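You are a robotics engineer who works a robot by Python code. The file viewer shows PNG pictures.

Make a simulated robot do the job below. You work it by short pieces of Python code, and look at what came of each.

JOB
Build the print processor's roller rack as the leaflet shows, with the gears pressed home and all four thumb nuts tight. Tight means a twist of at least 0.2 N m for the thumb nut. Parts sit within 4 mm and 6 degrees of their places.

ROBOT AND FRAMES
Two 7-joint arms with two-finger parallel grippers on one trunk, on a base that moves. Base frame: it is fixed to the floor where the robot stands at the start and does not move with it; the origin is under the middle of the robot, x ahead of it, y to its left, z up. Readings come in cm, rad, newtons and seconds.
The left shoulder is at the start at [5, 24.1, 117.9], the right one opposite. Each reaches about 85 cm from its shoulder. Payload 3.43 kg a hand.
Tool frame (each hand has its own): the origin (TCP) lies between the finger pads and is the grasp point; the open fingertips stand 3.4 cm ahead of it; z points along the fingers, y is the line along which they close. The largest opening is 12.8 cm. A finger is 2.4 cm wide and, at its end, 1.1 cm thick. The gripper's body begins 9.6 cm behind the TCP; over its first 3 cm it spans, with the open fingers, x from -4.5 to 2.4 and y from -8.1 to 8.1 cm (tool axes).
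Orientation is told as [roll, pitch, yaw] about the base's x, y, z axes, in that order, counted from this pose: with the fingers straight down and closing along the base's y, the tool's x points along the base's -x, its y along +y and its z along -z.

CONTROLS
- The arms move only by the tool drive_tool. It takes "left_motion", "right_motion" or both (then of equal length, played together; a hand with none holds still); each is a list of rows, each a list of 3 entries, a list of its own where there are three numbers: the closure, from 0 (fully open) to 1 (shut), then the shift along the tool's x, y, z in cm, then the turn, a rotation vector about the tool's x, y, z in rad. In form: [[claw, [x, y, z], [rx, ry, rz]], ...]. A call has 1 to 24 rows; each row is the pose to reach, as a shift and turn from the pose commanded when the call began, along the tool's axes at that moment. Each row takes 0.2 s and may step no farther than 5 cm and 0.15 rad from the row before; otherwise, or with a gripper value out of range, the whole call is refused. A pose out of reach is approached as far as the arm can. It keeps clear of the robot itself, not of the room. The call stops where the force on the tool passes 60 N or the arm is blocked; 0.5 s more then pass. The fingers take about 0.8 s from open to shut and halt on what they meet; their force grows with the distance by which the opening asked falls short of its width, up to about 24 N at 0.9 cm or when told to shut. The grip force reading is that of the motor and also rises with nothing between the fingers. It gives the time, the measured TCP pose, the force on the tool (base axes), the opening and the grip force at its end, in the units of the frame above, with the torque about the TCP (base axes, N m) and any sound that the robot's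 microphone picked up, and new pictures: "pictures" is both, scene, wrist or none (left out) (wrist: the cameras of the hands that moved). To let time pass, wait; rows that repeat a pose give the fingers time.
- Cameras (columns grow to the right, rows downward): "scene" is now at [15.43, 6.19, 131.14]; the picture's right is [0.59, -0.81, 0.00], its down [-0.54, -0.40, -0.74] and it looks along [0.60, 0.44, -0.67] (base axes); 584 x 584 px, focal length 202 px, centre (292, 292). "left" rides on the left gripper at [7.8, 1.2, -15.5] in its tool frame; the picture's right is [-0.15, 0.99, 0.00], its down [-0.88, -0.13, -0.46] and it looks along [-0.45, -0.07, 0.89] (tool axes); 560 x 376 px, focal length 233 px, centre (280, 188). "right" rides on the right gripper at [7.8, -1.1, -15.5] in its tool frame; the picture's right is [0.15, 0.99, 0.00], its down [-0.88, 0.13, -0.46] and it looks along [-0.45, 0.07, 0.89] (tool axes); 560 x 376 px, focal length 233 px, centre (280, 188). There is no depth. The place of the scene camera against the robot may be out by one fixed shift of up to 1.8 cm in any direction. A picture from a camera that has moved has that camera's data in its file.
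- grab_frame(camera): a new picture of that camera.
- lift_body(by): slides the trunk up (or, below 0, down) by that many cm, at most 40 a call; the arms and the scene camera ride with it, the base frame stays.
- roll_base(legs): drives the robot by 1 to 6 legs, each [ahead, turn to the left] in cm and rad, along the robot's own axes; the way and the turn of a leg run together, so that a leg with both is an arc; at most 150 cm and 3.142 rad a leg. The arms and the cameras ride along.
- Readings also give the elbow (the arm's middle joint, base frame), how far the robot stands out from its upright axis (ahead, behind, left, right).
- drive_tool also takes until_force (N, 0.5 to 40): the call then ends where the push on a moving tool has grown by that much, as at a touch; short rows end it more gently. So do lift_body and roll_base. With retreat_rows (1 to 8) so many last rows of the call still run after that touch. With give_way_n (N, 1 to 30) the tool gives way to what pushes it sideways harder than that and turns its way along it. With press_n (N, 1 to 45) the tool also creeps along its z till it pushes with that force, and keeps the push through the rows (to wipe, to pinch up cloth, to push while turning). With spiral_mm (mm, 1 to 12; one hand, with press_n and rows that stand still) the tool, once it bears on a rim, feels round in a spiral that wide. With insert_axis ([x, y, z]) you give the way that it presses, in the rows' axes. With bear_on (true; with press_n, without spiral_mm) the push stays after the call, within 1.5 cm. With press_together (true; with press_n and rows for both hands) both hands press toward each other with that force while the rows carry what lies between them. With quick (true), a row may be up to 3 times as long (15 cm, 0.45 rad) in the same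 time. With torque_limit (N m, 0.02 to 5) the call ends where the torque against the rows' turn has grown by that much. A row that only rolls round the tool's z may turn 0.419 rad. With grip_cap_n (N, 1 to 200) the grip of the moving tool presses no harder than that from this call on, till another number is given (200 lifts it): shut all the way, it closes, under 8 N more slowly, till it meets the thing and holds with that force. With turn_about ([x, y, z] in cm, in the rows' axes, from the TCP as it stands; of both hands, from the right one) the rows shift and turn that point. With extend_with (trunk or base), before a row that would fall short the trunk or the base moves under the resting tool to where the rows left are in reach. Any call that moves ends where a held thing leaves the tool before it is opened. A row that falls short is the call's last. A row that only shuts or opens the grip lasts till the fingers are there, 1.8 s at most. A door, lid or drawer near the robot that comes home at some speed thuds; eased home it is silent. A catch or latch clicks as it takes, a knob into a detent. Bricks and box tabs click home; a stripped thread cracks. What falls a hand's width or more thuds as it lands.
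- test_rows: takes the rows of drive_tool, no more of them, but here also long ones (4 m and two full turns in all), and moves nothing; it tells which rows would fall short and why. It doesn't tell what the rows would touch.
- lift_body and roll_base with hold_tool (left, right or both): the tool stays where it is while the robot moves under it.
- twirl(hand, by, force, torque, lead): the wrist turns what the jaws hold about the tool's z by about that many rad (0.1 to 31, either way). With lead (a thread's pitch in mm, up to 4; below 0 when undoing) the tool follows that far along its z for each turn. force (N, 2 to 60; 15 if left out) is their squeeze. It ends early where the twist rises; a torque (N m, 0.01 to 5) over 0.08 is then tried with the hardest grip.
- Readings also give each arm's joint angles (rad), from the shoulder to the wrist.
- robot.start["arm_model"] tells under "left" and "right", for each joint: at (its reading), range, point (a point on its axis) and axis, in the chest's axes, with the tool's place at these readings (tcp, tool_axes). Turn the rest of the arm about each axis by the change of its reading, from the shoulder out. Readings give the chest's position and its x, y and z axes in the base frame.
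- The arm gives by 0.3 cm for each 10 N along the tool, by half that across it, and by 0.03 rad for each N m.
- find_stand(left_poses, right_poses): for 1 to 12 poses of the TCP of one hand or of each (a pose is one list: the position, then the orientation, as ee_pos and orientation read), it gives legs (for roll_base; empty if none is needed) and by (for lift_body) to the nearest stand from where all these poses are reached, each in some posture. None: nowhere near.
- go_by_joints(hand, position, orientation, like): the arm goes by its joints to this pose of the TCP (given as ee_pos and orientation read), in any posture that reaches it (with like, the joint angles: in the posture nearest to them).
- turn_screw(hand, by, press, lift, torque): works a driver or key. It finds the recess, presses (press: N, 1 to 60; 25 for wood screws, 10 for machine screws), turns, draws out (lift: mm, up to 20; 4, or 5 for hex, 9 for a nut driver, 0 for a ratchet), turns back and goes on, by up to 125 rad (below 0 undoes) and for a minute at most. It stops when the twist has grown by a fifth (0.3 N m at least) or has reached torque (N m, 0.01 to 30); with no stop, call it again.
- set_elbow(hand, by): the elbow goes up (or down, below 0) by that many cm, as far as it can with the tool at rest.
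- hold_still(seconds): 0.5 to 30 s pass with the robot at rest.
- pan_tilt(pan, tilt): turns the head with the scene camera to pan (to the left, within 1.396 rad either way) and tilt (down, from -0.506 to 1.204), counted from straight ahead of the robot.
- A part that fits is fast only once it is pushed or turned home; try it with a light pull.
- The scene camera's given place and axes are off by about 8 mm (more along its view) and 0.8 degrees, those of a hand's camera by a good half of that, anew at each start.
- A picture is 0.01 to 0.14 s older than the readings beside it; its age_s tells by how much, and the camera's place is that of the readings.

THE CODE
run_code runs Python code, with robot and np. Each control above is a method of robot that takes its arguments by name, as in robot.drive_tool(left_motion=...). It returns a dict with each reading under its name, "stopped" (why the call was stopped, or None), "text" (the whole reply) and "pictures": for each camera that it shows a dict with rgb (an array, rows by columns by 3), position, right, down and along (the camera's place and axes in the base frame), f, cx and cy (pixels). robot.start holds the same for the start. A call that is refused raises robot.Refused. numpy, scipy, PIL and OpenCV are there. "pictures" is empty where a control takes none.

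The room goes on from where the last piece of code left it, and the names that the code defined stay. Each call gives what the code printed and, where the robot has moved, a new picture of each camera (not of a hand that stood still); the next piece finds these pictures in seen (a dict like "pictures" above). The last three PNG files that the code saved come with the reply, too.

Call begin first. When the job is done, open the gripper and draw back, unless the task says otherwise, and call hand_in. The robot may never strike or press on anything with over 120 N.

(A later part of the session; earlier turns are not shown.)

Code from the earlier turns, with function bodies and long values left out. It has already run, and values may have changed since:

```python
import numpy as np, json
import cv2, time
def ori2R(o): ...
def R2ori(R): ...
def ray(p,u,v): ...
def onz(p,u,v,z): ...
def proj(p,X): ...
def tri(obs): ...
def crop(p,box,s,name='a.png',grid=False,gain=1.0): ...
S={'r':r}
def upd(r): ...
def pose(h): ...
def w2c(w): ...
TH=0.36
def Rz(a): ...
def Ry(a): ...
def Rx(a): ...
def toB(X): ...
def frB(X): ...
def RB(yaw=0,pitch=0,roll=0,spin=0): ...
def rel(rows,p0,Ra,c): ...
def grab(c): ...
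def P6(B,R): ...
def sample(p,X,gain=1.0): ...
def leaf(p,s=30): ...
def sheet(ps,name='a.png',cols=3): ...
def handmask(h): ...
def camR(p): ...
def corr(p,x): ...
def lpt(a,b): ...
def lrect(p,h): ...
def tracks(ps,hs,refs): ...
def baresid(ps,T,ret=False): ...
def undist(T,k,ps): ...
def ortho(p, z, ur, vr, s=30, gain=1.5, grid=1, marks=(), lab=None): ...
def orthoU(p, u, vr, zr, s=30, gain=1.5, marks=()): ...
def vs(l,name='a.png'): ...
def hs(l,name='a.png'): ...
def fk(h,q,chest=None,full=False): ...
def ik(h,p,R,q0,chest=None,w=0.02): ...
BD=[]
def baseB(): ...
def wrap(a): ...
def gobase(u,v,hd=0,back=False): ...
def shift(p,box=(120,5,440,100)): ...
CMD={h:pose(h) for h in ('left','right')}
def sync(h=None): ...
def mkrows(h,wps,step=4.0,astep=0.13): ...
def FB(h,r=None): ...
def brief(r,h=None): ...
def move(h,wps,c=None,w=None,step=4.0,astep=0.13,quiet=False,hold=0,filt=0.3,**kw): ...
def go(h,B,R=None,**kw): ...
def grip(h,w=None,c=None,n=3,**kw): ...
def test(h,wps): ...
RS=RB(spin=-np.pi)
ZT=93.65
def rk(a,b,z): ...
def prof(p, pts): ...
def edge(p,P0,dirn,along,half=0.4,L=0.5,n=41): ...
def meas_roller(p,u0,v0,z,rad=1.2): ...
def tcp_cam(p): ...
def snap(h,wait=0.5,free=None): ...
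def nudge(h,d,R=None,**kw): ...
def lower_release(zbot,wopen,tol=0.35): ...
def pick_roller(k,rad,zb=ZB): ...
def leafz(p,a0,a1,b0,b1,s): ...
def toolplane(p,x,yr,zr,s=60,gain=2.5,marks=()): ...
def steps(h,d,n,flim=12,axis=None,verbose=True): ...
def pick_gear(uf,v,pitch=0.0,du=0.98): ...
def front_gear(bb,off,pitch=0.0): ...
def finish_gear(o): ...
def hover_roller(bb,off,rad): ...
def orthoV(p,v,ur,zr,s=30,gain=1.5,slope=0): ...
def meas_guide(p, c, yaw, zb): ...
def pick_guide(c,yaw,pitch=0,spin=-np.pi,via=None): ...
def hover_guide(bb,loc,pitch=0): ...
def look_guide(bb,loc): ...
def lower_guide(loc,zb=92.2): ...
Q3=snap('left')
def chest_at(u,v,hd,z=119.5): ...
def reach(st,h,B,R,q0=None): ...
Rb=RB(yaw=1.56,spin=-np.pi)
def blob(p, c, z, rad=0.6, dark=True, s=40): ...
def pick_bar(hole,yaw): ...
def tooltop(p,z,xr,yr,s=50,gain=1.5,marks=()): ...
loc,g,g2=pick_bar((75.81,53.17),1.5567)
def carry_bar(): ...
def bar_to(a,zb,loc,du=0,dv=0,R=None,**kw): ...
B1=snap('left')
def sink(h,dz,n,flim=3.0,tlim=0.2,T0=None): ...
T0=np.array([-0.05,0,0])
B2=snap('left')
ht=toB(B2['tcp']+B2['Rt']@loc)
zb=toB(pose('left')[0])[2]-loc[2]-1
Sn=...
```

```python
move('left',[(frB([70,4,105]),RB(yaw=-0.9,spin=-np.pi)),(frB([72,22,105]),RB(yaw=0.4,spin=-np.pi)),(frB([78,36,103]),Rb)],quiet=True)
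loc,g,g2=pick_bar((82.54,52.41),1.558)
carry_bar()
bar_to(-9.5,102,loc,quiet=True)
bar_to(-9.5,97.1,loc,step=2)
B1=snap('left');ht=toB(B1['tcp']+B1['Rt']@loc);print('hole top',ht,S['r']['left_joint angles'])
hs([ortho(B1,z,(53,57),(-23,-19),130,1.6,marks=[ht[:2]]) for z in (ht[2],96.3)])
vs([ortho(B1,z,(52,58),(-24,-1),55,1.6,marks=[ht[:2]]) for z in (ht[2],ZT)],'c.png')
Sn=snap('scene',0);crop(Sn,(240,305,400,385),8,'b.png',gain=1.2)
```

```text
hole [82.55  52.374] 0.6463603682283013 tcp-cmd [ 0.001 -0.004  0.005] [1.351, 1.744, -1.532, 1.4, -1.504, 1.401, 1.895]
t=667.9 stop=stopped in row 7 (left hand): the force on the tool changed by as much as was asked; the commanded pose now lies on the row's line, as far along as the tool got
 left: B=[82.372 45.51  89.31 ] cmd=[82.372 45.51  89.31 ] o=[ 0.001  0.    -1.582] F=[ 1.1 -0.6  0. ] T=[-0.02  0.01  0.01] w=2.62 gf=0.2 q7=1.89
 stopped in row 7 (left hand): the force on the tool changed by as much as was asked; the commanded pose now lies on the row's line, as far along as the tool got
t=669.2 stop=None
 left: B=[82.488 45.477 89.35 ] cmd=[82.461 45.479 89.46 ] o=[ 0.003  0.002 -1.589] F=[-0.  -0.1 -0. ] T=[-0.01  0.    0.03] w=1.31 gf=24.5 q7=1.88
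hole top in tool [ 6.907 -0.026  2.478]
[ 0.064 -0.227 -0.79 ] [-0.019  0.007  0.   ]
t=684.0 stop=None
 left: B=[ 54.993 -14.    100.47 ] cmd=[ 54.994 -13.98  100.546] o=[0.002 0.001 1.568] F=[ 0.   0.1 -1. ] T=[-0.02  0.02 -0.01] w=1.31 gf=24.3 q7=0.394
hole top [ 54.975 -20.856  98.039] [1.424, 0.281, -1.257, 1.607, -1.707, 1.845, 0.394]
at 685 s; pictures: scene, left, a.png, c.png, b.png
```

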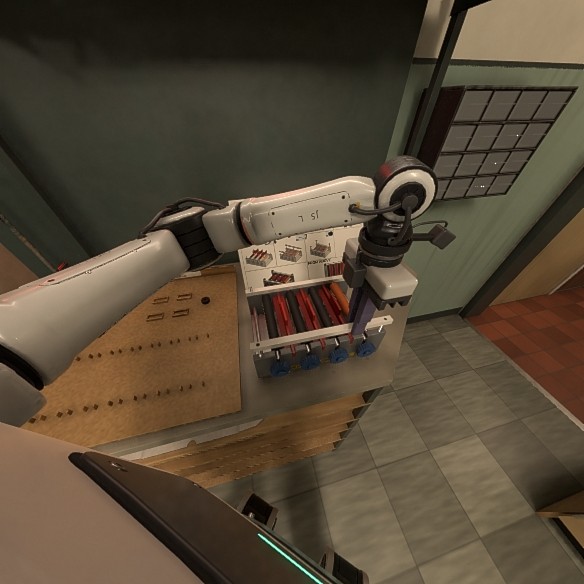

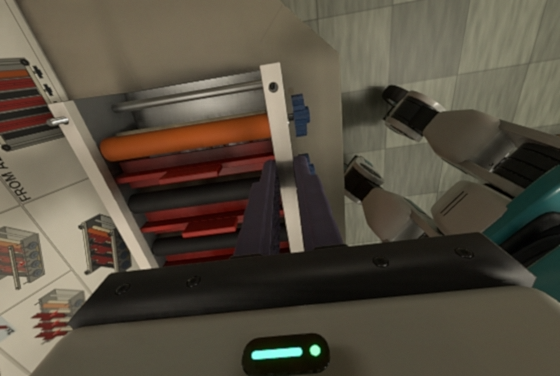

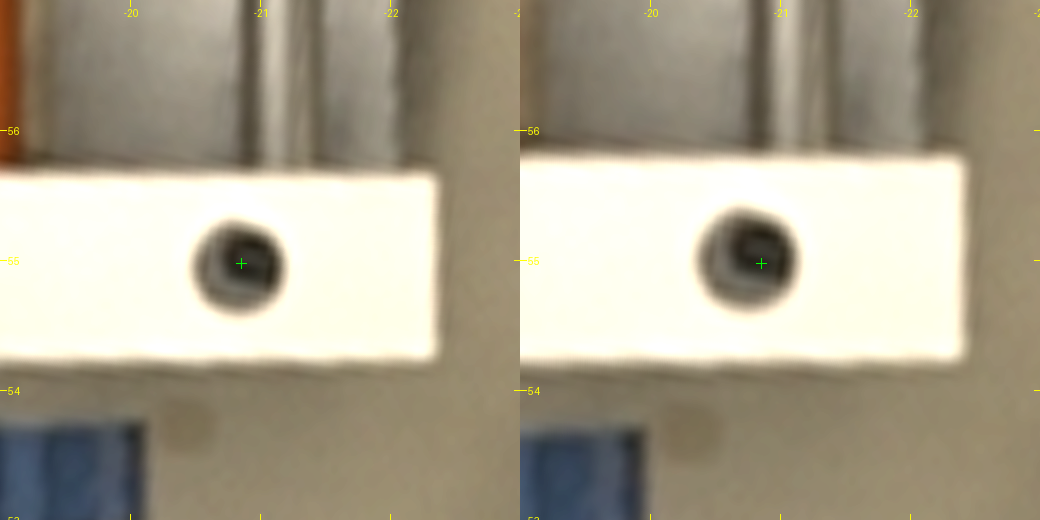

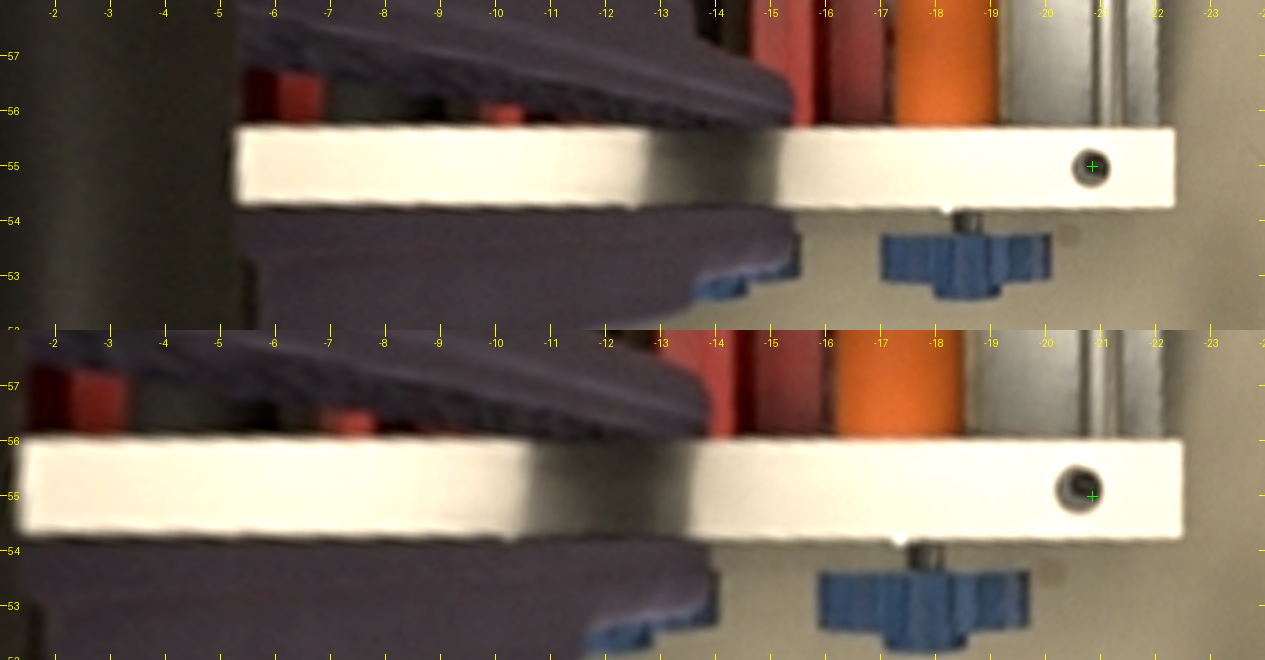

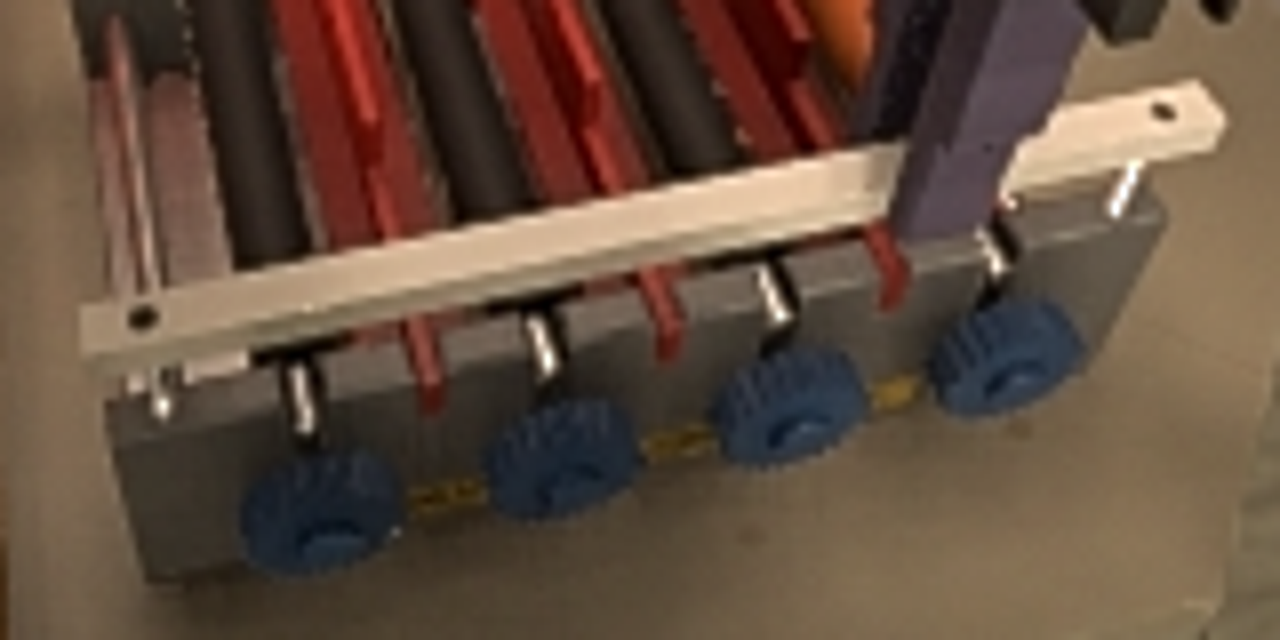

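```python
nudge('left',[0.07,0,0],Rz(0.005)@CMD['left'][1],quiet=True,filt=0)
B1=snap('left');ht=toB(B1['tcp']+B1['Rt']@loc);print('hole top',ht,R2ori(B1['Rt'])[2]-TH)
a=ortho(B1,96.3,(53,57),(-23,-19),130,1.6,marks=[ht[:2]])
ok=sink('left',-0.2,9,T0=T0)
B2=snap('left');ht=toB(B2['tcp']+B2['Rt']@loc);print('hole top',ht)
hs([a,ortho(B2,96.3,(53,57),(-23,-19),130,1.6,marks=[ht[:2]])])
Sn=snap('scene',0);crop(Sn,(240,305,400,385),8,'b.png',gain=1.2)
```

```text
hole top [ 55.118 -20.917  98.083] 1.5756687116914638
0 cmd z 100.35 at [ 55.086 -13.982 100.4  ] F [-0.3  0.  -0.9] T [-0.04 -0.01 -0.02] []
1 cmd z 100.15 at [ 55.016 -13.998 100.2  ] F [-0.5 -0.3 -0.7] T [-0.05 -0.01  0.  ] []
2 cmd z 99.95 at [ 55.07  -13.826  99.9  ] F [ 0.6 -0.1 -0.4] T [-0.02  0.02 -0.04] []
3 cmd z 99.75 at [ 55.049 -14.021  99.8  ] F [ 0.5  0.1 -0.7] T [-0.04  0.01 -0.05] []
4 cmd z 99.55 at [ 55.039 -13.964  99.69 ] F [-0.   0.3 -1. ] T [-0.05 -0.01 -0.03] []
5 cmd z 99.35 at [ 55.175 -13.887  99.4  ] F [ 0.2  0.1 -0.6] T [-0.03  0.02 -0.03] []
6 cmd z 99.15 at [ 55.044 -14.008  99.11 ] F [ 0.3 -0.2 -0.7] T [-0.06 -0.01 -0.01] []
7 cmd z 98.95 at [ 55.072 -14.019  98.95 ] F [ 0.4 -0.1 -0.7] T [-0.09 -0.04 -0.01] []
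8 cmd z 98.75 at [ 55.153 -13.889  98.82 ] F [-0.  -0.  -1.2] T [-0.08 -0.04  0.03] []
hole top [ 55.176 -20.83   96.306]
at 693 s; pictures: scene, left, a.png, b.png
```

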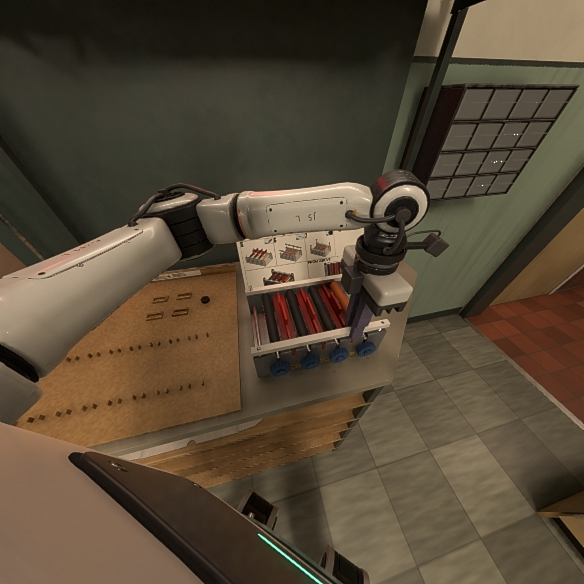

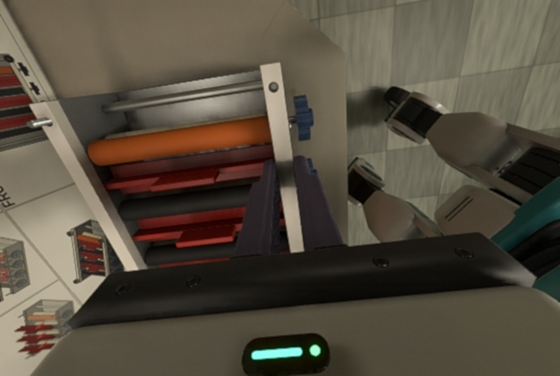

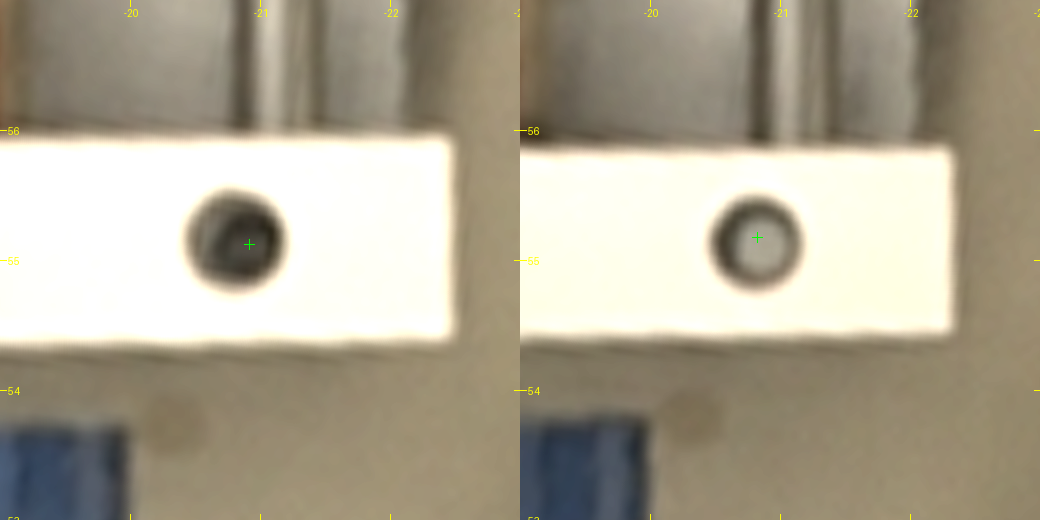

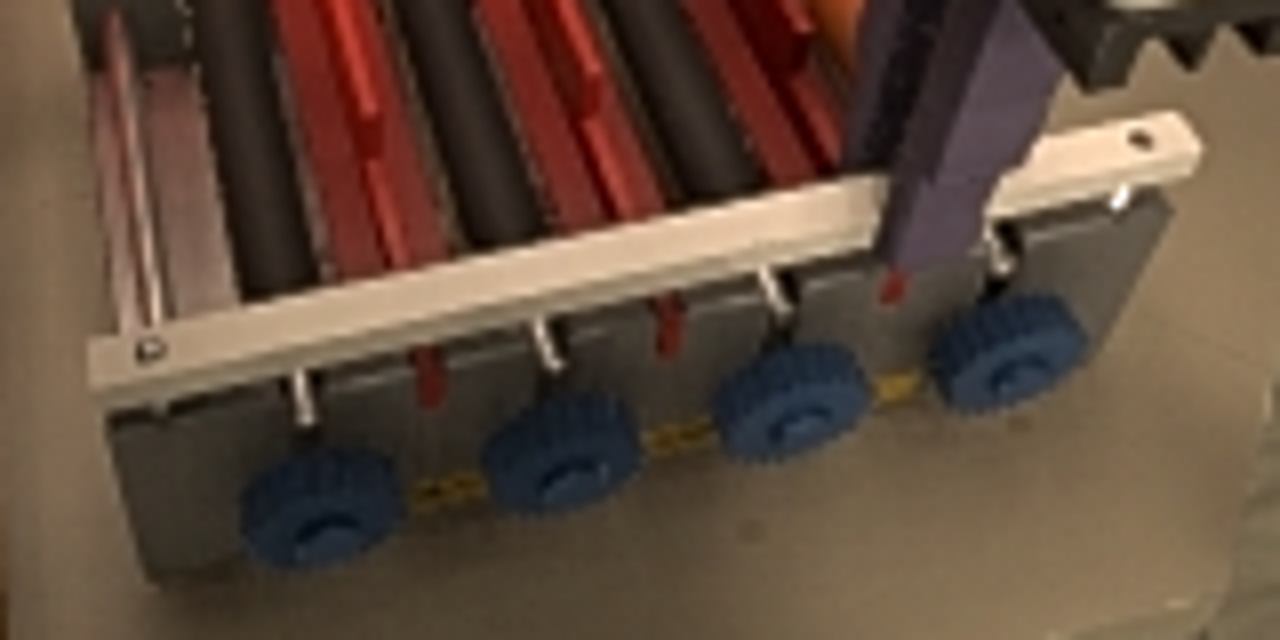

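```python
ok=sink('left',-0.2,11,T0=T0,flim=3,tlim=0.3)
zb=toB(pose('left')[0])[2]-loc[2]-1;print('bar bottom',zb)
assert zb<94.05
grip('left',w=2.3,quiet=True)
nudge('left',[0,0,2],step=1,quiet=True);nudge('left',[0,0,5],quiet=True)
move('left',[(frB([66,2,105]),RB(yaw=-0.5,spin=-np.pi)),(frB([74,20.6,104]),RS)],w=4.0,quiet=True)
Sn=snap('scene',0);crop(Sn,(230,265,400,385),7,'b.png',gain=1.2)
NV=[]
for B in ([74.4,21.3,94],[78,30,94],[82,46,96]):
    go('left',B,RS,quiet=True);NV.append(snap('left'))
print(S['r']['left_joint angles'])
vs([np.hstack([ortho(NV[0],z,(79.5,85),(17.5,23.5),70,3) for z in (85.9,87.2)]+[ortho(NV[1],87.2,(79.5,85),(17.5,23.5),70,3)])],'a.png')
vs([ortho(NV[2],87.2,(84,97),(40,54),60,3)],'c.png')
```

```text
0 cmd z 98.55 at [ 55.057 -13.917  98.53 ] F [ 0.1 -0.2 -0.8] T [-0.07  0.02 -0.03] []
1 cmd z 98.35 at [ 55.171 -13.896  98.39 ] F [-0.1 -0.6 -0.4] T [-0.01 -0.02  0.02] []
2 cmd z 98.15 at [ 55.114 -13.907  98.19 ] F [-0.4 -0.3 -0.6] T [-0.05 -0.01  0.01] []
3 cmd z 97.95 at [ 55.132 -13.945  97.94 ] F [ 0.2  0.1 -0.8] T [-0.01 -0.02  0.01] []
4 cmd z 97.75 at [ 55.129 -14.009  97.83 ] F [-0.1 -0.2 -0.8] T [-0.04  0.    0.  ] []
5 cmd z 97.55 at [ 55.143 -13.971  97.61 ] F [-0.3 -0.  -0.8] T [-0.06 -0.01 -0.02] []
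6 cmd z 97.35 at [ 55.154 -14.028  97.53 ] F [-0.1 -0.1 -0.5] T [ 0.02 -0.01  0.01] []
7 cmd z 97.15 at [ 55.144 -14.025  97.49 ] F [ 0.2 -0.1  3.6] T [ 0.08  0.   -0.04] []
bar bottom 94.01176789423515
[1.417, 1.77, -1.443, 1.414, -1.536, 1.552, 0.328]
at 710 s; pictures: scene, left, b.png, a.png, c.png
```

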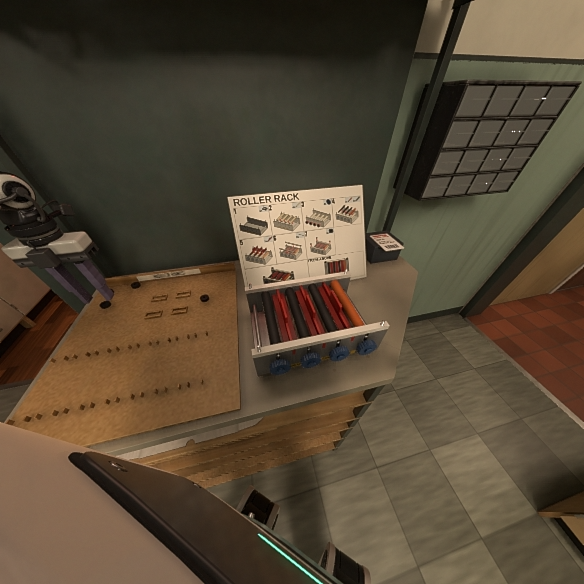

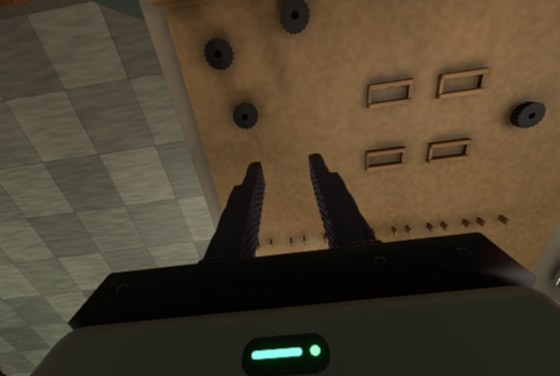

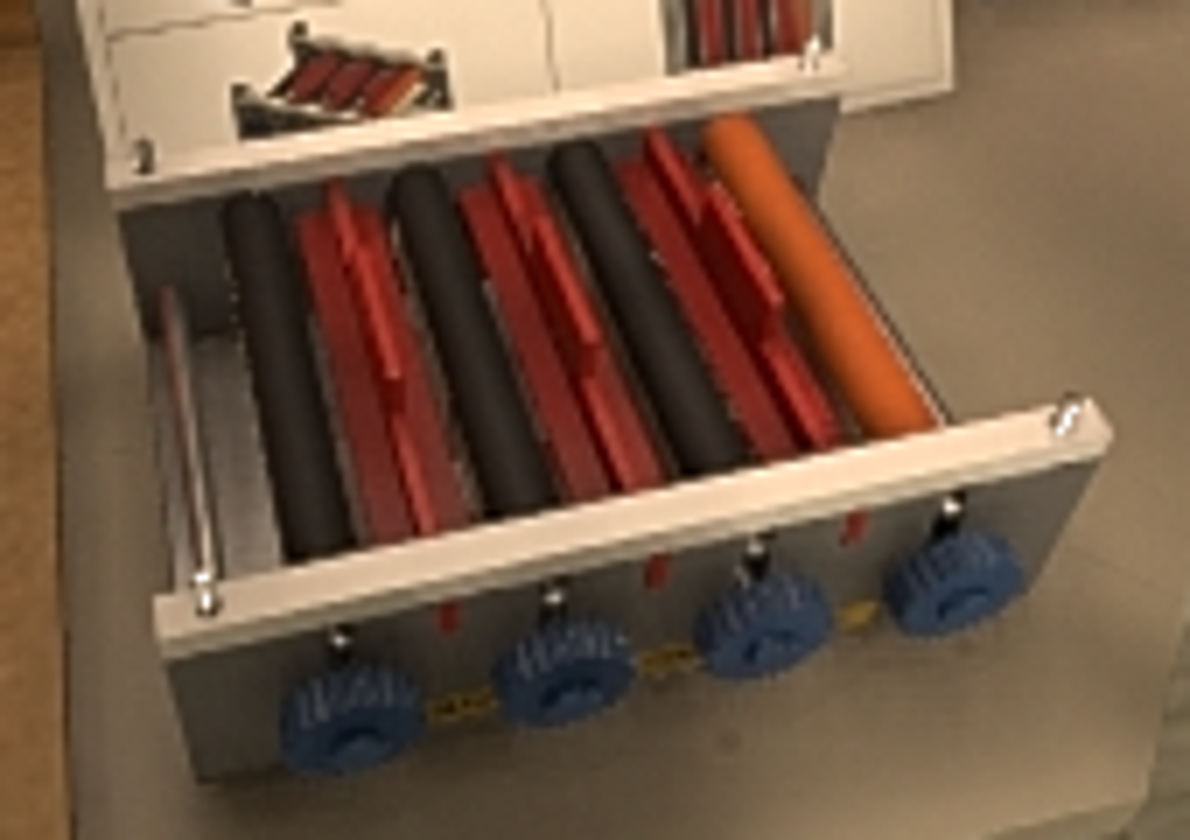

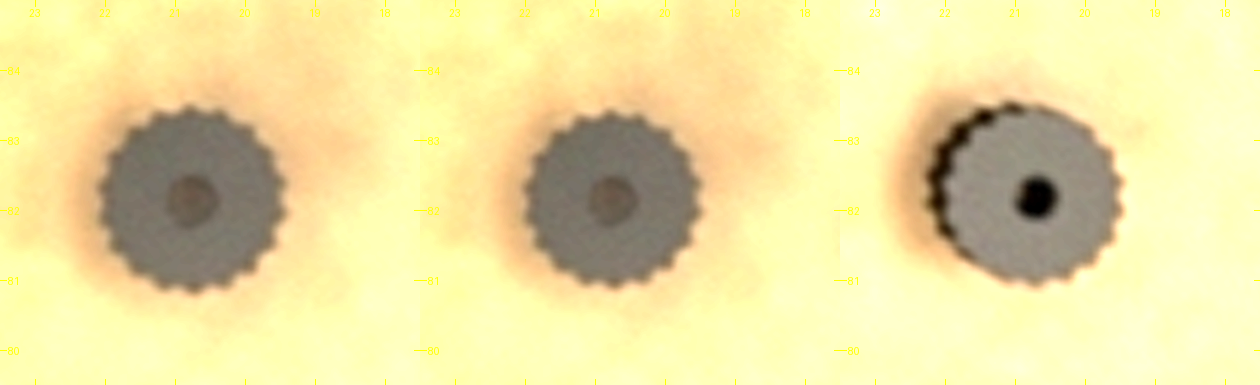

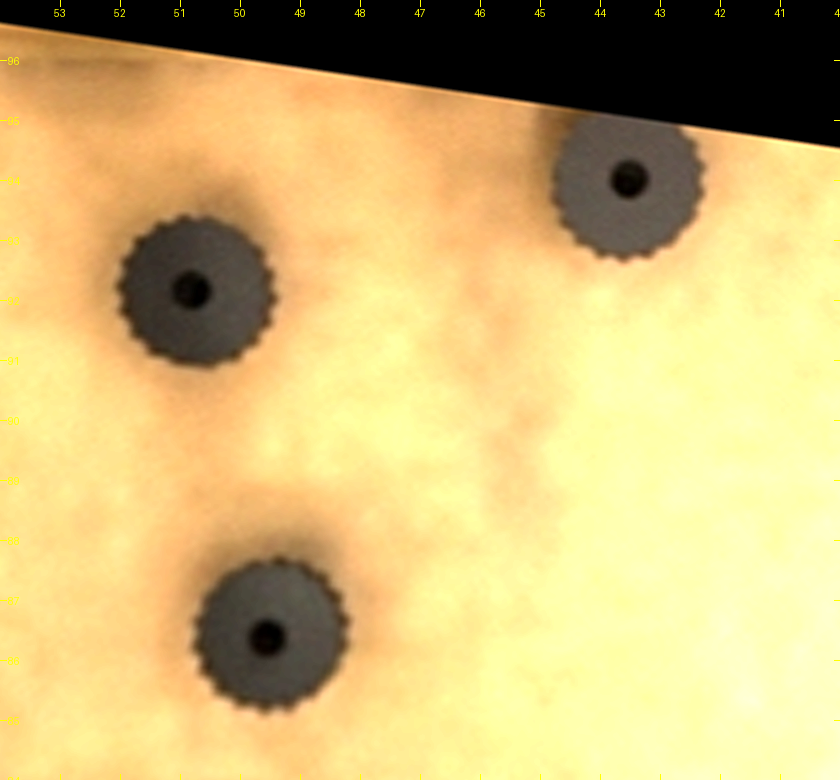

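```python
def nut_centre(p,c,z=87.2,rad=1.9,s=30):
    g=np.arange(-rad,rad+1e-6,1/s);uu,vv=np.meshgrid(c[0]+g,c[1]+g)
    im=sample(p,frB(np.stack([uu,vv,np.full_like(uu,z)],-1))).astype(float)
    r_=im[...,0];m=(uu-c[0])**2+(vv-c[1])**2<rad**2
    th=(np.percentile(r_[m],20)+np.percentile(r_[m],85))/2;w=(r_<th)&m
    return np.array([uu[w].mean(),vv[w].mean()]),2*np.sqrt(w.sum()/np.pi)/s
Rt_=RB(pitch=-0.3,spin=-np.pi);ztB=toB(Rt_[:,2])
def shift_nut(c,dst):
    T=np.array([c[0],c[1],86.45])-3.4*ztB
    assert test('left',[(frB(T+[-3,0,7]),Rt_),(frB(T),Rt_)])
    go('left',T+[-4,0,7],Rt_,w=4.2,quiet=True)
    r=go('left',T+[0,0,3],Rt_,quiet=True,until_force=5,step=1.5);assert not r['stopped']
    p=snap('left');h,d=blob(p,c,87.2,rad=0.7);t=toB(p['tcp']);cc=toB(CMD['left'][0]);print('hole',h,d,t-cc)
    a=ortho(p,87.2,(c[0]-3,c[0]+3),(c[1]-4,c[1]+4),60,3,marks=[h])
    assert np.linalg.norm(h-c)<0.35
    T[:2]+=h-c
    r=go('left',T,Rt_,quiet=True,until_force=4,step=0.8)
    r=grip('left',c=1.0,n=2);assert 2.2<r['left_gripper_width']<2.7
    zg=toB(pose('left')[0])[2]
    nudge('left',[0,0,3],quiet=True,step=1)
    D=np.array([dst[0],dst[1],86.45])-3.4*ztB
    go('left',D+[0,0,3],Rt_,quiet=True,step=3)
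    r=go('left',D+[0,0,-0.6],Rt_,until_force=3,step=0.5);assert r['stopped']
    grip('left',w=4.2,quiet=True);nudge('left',[0,0,6],quiet=True,step=2)
    return a
a=shift_nut(np.array([94.0,43.5]),(75.5,30));p=snap('left');hs([a,ortho(p,87.2,(72.5,78.5),(26,34),60,3)])
```

```text
hole [93.974 43.356] 0.6186821786151662 [ 0.009  0.01  -0.03 ]
t=717.5 stop=None
 left: B=[92.968 43.37  89.79 ] cmd=[92.961 43.366 89.732] o=[-0.001  0.296 -3.14 ] F=[0.1 0.1 0.1] T=[-0.02 -0.02  0.02] w=2.51 gf=23.9 q7=0.349
t=722.7 stop=stopped in row 8 (left hand): the force on the tool changed by as much as was asked; the commanded pose now lies on the row's line, as far along as the tool got
 left: B=[74.669 29.956 89.76 ] cmd=[74.669 29.956 89.76 ] o=[ 0.001  0.296 -3.14 ] F=[-0.5  0.5  0.4] T=[ 0.02 -0.02  0.03] w=2.51 gf=23.6 q7=1.168
 stopped in row 8 (left hand): the force on the tool changed by as much as was asked; the commanded pose now lies on the row's line, as far along as the tool got
at 725 s; pictures: scene, left, a.png
```

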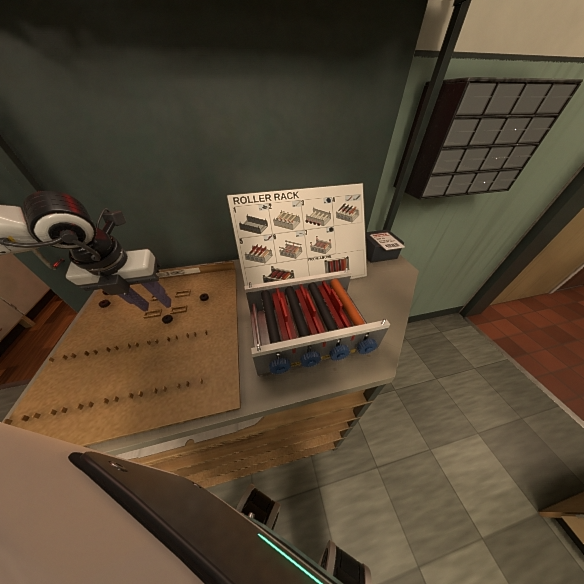

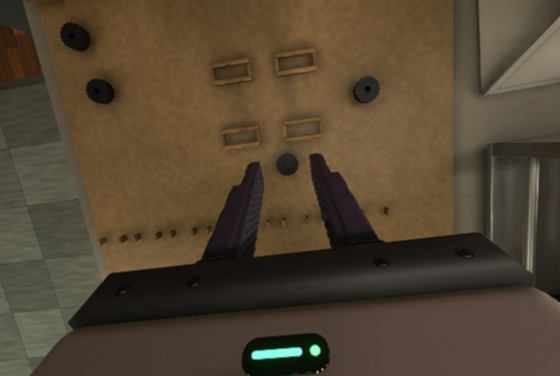

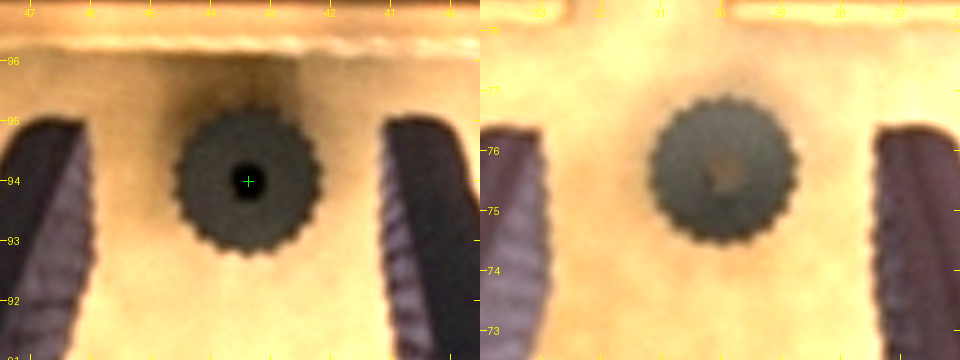

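```python
go('left',[82,46,99],Rt_,quiet=True)
a=shift_nut(np.array([92.15,50.7]),(80,43));p=snap('left');hs([a,ortho(p,87.2,(77,83),(39,47),60,3)],'b.png')
go('left',[72,24,106],RS,quiet=True)
r=upd(robot.roll_base(legs=[[0,-0.27]]));sync();print(r['stopped'],baseB())
r=upd(robot.pan_tilt(pan=0.6,tilt=0.75))
def stud_look(c,yaw=0.0,z=101):
    R=RB(yaw=yaw,spin=-np.pi);d=toB(R@np.array([7.83,0.71,0]))
    go('left',[c[0]-d[0],c[1]-d[1],105],R,quiet=True);go('left',[c[0]-d[0],c[1]-d[1],z],R,quiet=True)
    return snap('left')
STUD={'BR':np.array([74.07,-20.87]),'FR':np.array([55.08,-20.86]),'BL':np.array([74.02,6.13]),'FL':np.array([55.03,6.14])}
p1=stud_look(STUD['BL']);p2=stud_look(STUD['BR'])
hs([ortho(p,96.4,(c[0]-2,c[0]+2),(c[1]-2,c[1]+2),110,1.5,marks=[c]) for p,c in ((p1,STUD['BL']),(p2,STUD['BR']))])
vs([orthoU(p2,74.02,(2,10),(92,99),80,1.5),orthoU(p1,74.07,(-25,-17),(92,99),80,1.5)],'c.png')
```

```text
hole [92.221 50.773] 0.6314135985589777 [0.007 0.014 0.001]
t=733.1 stop=None
 left: B=[91.288 50.659 89.77 ] cmd=[91.24  50.738 89.723] o=[-0.005  0.305 -3.144] F=[ 0.4 -0.2  0.1] T=[ 0.01 -0.   -0.01] w=2.49 gf=24.0 q7=0.148
t=737.6 stop=stopped in row 8 (left hand): the force on the tool changed by as much as was asked; the commanded pose now lies on the row's line, as far along as the tool got
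 left: B=[78.999 42.965 89.64 ] cmd=[78.999 42.965 89.64 ] o=[-0.002  0.298 -3.14 ] F=[ 0.2 -0.4  0.3] T=[ 0.02 -0.02  0.  ] w=2.49 gf=24.2 q7=0.651
 stopped in row 8 (left hand): the force on the tool changed by as much as was asked; the commanded pose now lies on the row's line, as far along as the tool got
None [17.896 11.834 -0.954]
at 750 s; pictures: scene, right, left, b.png, a.png, c.png
```

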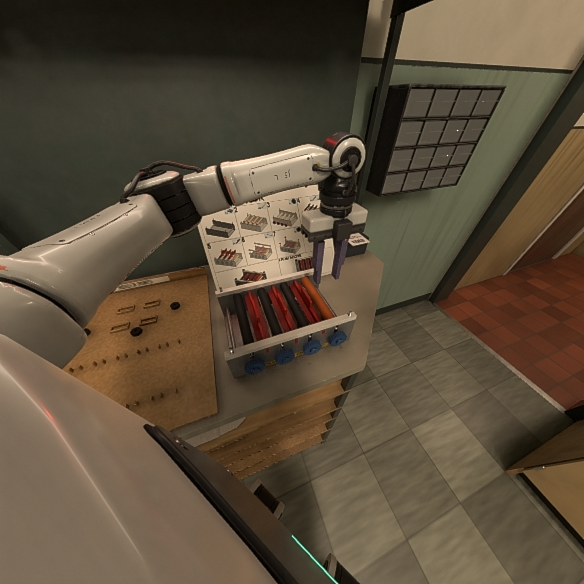

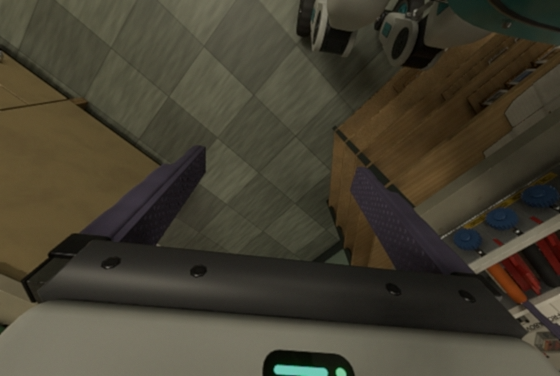

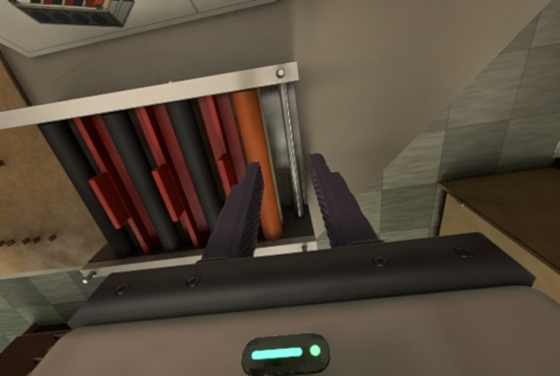

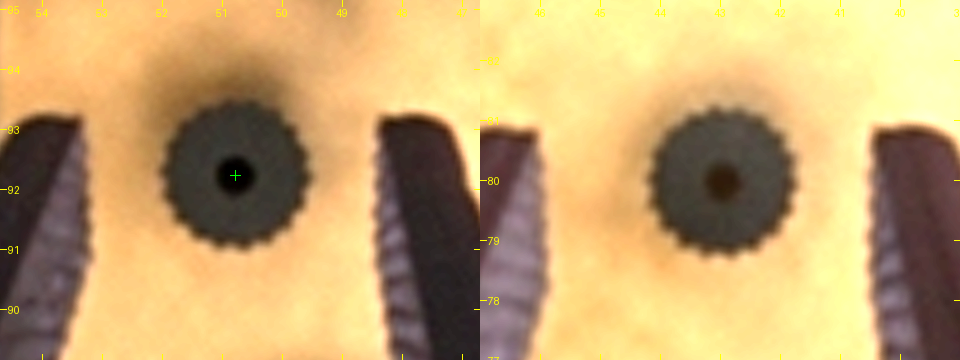

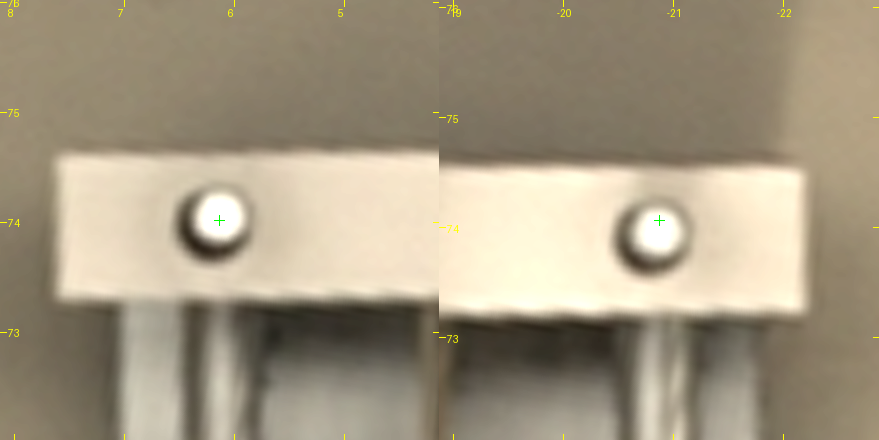

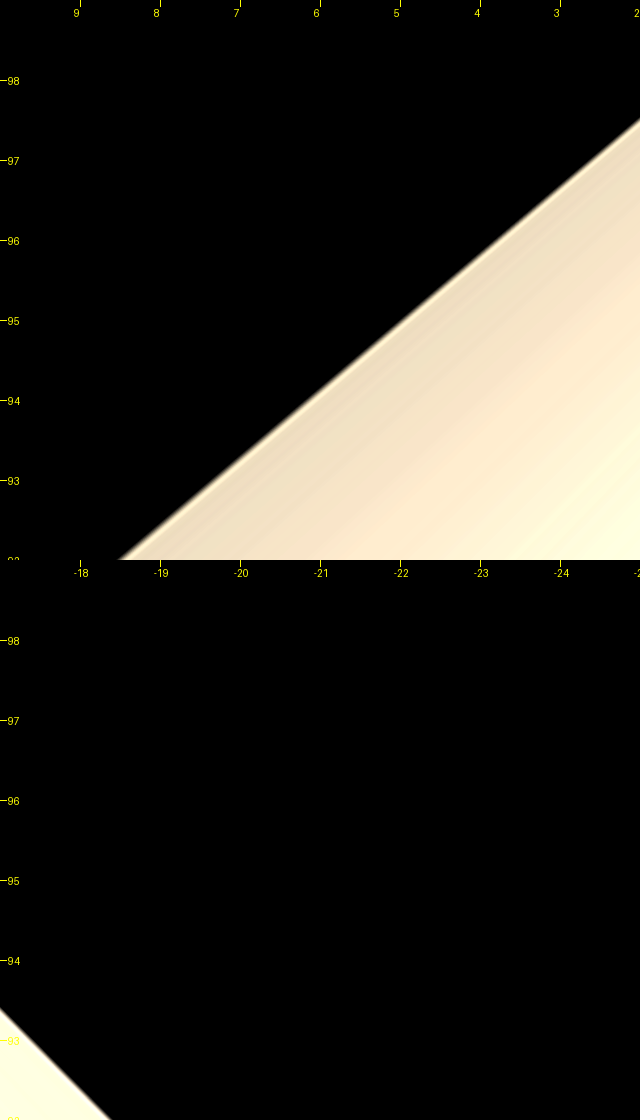

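```python
STUD['BR']=np.array([74.02,-20.86]);STUD['BL']=np.array([74.03,6.13])
c=np.array([82.15,20.73])
go('left',[70,10,105],RS,quiet=True)
go('left',[78,20.73,98],RS,w=3.8,quiet=True)
go('left',[c[0],c[1],93],RS,quiet=True)
r=go('left',[c[0],c[1],89.6],RS,until_force=4,step=0.8)
g=snap('left')
print(toB(g['tcp']))
for z in (87.0,87.2,87.4):
    print(z,blob(g,c,z,rad=0.7)[0],blob(NV[1],c,z,rad=0.7)[0],nut_centre(NV[0],c,z),blob(Q3,c,z,rad=0.7)[0],blob(BD[4],c,z,rad=0.7)[0])
hs([tooltop(g,z,(-2.5,2.5),(-3,3),100,3,marks=[(0,0),(0,0,1.25)]) for z in (2.3,3.6)])
```

```text
t=757.0 stop=None
 left: B=[82.145 20.721 89.63 ] cmd=[82.149 20.727 89.609] o=[ 0.     0.001 -3.143] F=[-0.3  0.1  0.6] T=[0.02 0.   0.04] w=3.76 gf=0.1 q7=0.925
[82.152 20.758 89.637]
87.0 [82.153 20.718] [82.133 20.608] (array([82.155, 20.768]), np.float64(2.553784620960537)) [82.185 20.667] [82.368 20.613]
87.2 [82.238 20.709] [82.166 20.685] (array([82.155, 20.766]), np.float64(2.5312495592549524)) [82.228 20.72 ] [82.272 20.659]
87.4 [82.323 20.7  ] [82.198 20.761] (array([82.157, 20.766]), np.float64(2.5076659746438406)) [82.271 20.78 ] [82.178 20.705]
at 758 s; pictures: scene, left, a.png
```

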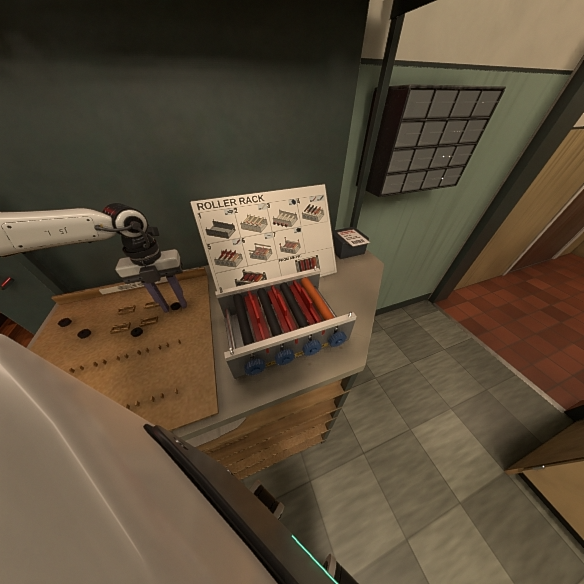

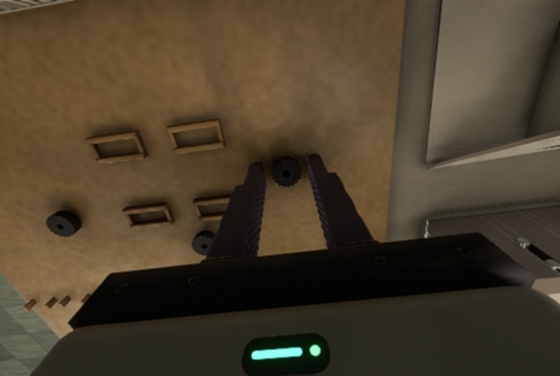

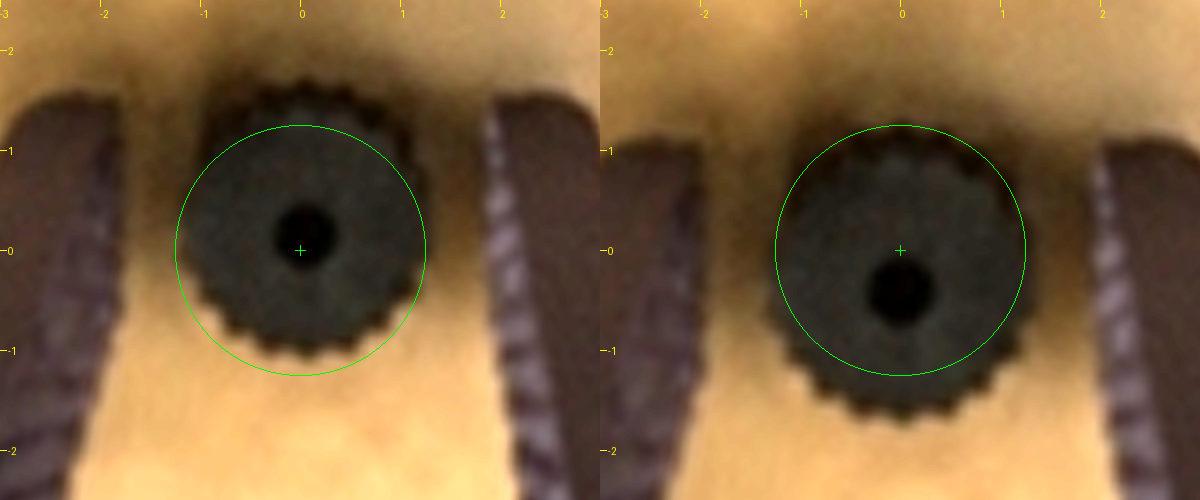

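```python
nudge('left',[0.04,0,-0.12],quiet=True,filt=0)
r=grip('left',c=1.0,n=2)
g=snap('left');zg=toB(g['tcp'])[2];NB=zg-85.95;print('nut bottom in tool z',NB)
nudge('left',[0,0,3],quiet=True,step=1);go('left',[76,20,104],quiet=True)
go('left',[68,0,104],quiet=True)
c=STUD['BR']
go('left',[c[0]-3,c[1],104],RS,quiet=True)
go('left',[c[0]-3,c[1],96.9+NB],RS,step=2)
g2=snap('left');print(S['r']['left_joint angles'],[v for k,v in S['r'].items() if 'allow' in k])
hs([tooltop(p,NB-1.2,(-2.5,4.5),(-3,3),90,2.5,marks=[(0,0),(0,0,1.25)]) for p in (g,g2)]+[cv2.resize(ortho(g2,96.4,(c[0]-4.5,c[0]+2.5),(c[1]-3,c[1]+3),90,1.5,marks=[c]),(540,630))])
```

```text
t=759.0 stop=None
 left: B=[82.211 20.696 89.54 ] cmd=[82.189 20.727 89.489] o=[ 0.     0.001 -3.141] F=[ 0.   0.  -0.2] T=[-0.01 -0.02  0.03] w=2.49 gf=24.4 q7=0.923
nut bottom in tool z 3.6002259924824926
t=766.3 stop=None
 left: B=[ 70.946 -20.785 100.62 ] cmd=[ 70.998 -20.837 100.536] o=[ 0.001  0.001 -3.141] F=[-0.5  0.5  0.4] T=[-0.    0.05  0.02] w=2.49 gf=24.1 q7=1.548
[1.51, 0.586, -1.326, 1.197, -1.693, 1.749, 1.548] []
at 767 s; pictures: scene, left, a.png
```

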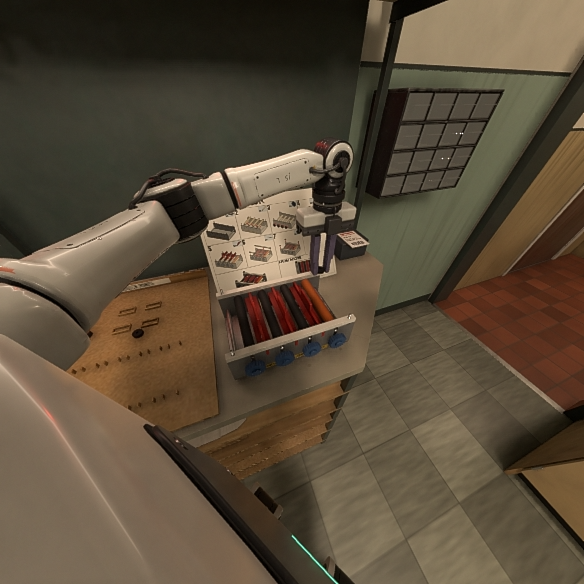

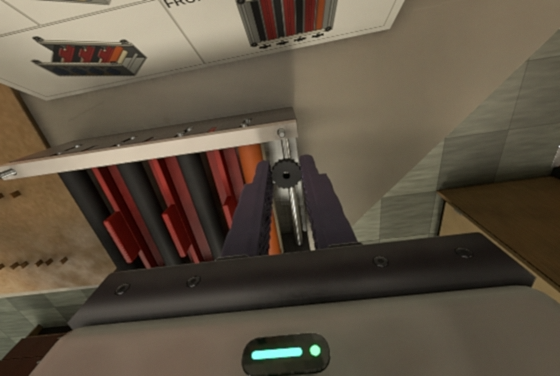

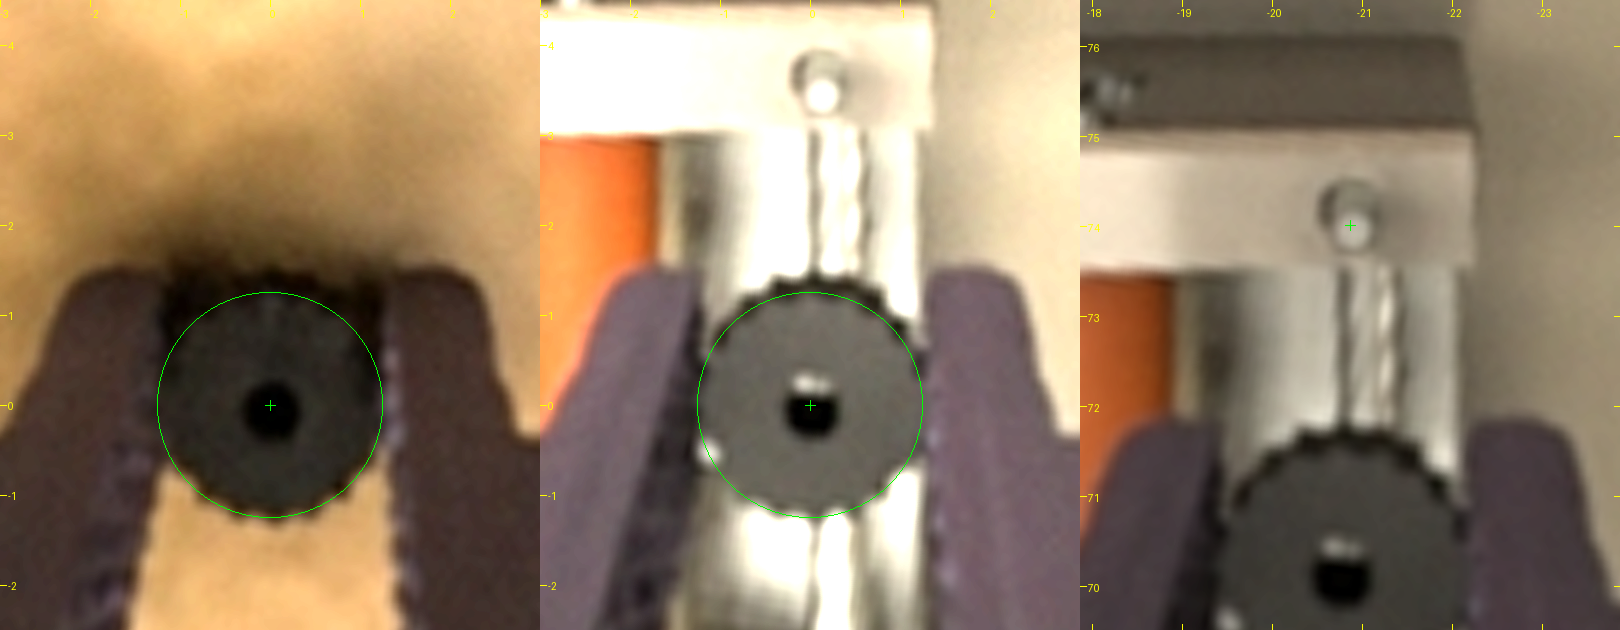

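```python
t=toB(g2['tcp']);d=np.array([73.96,-20.88])-t[:2];print(t,d)
nudge('left',[d[0],d[1],0],quiet=True,filt=0)
ok=sink('left',-0.15,12,flim=2.5,tlim=0.3,T0=np.zeros(3))
g3=snap('left');print('nut bottom',toB(g3['tcp'])[2]-NB)
hs([tooltop(g3,NB-1.2,(-2.5,4.5),(-3,3),90,2.5,marks=[(0,0),(0,0,1.25)])])
Sn=snap('scene',0);crop(Sn,(280,250,360,310),10,'b.png',gain=1.2)
```

```text
[ 70.963 -20.814 100.608] [ 2.997 -0.066]
0 cmd z 100.39 at [ 74.141 -20.898 100.53 ] F [-0.1  0.  -0.2] T [0.01 0.01 0.01] []
1 cmd z 100.24 at [ 74.086 -20.93  100.34 ] F [ 0.3 -0.   0.4] T [ 0.03  0.01 -0.01] []
2 cmd z 100.09 at [ 74.108 -20.843 100.08 ] F [-0.1 -0.3  0.3] T [-0.04 -0.04 -0.02] []
3 cmd z 99.94 at [ 74.013 -21.01   99.91 ] F [-0.  -0.3 -0.5] T [ 0.01 -0.04 -0.01] []
4 cmd z 99.79 at [ 74.044 -20.957  99.82 ] F [-0.5 -0.4  0. ] T [ 0.02 -0.04  0.  ] []
5 cmd z 99.64 at [ 74.088 -20.867  99.75 ] F [-0.1  0.2 -0.3] T [ 0.03 -0.    0.02] []
6 cmd z 99.49 at [ 74.029 -20.941  99.52 ] F [ 0. -0. -0.] T [ 0.01 -0.01 -0.03] []
7 cmd z 99.34 at [ 74.156 -20.829  99.37 ] F [ 0.7 -0.8 -0.2] T [-0.05 -0.01  0.  ] []
8 cmd z 99.19 at [ 74.153 -20.838  99.11 ] F [ 0.7 -1.4 -0.3] T [-0.03 -0.08 -0.02] []
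9 cmd z 99.04 at [ 74.153 -20.838  99.11 ] F [ 2.7 -1.5  2. ] T [-0.02 -0.02  0.02] []
10 cmd z 98.89 at [ 74.153 -20.838  99.11 ] F [ 2.4 -0.6  5.2] T [ 0.02 -0.03 -0.02] []
nut bottom 95.4990405628072
at 776 s; pictures: scene, left, a.png, b.png
```

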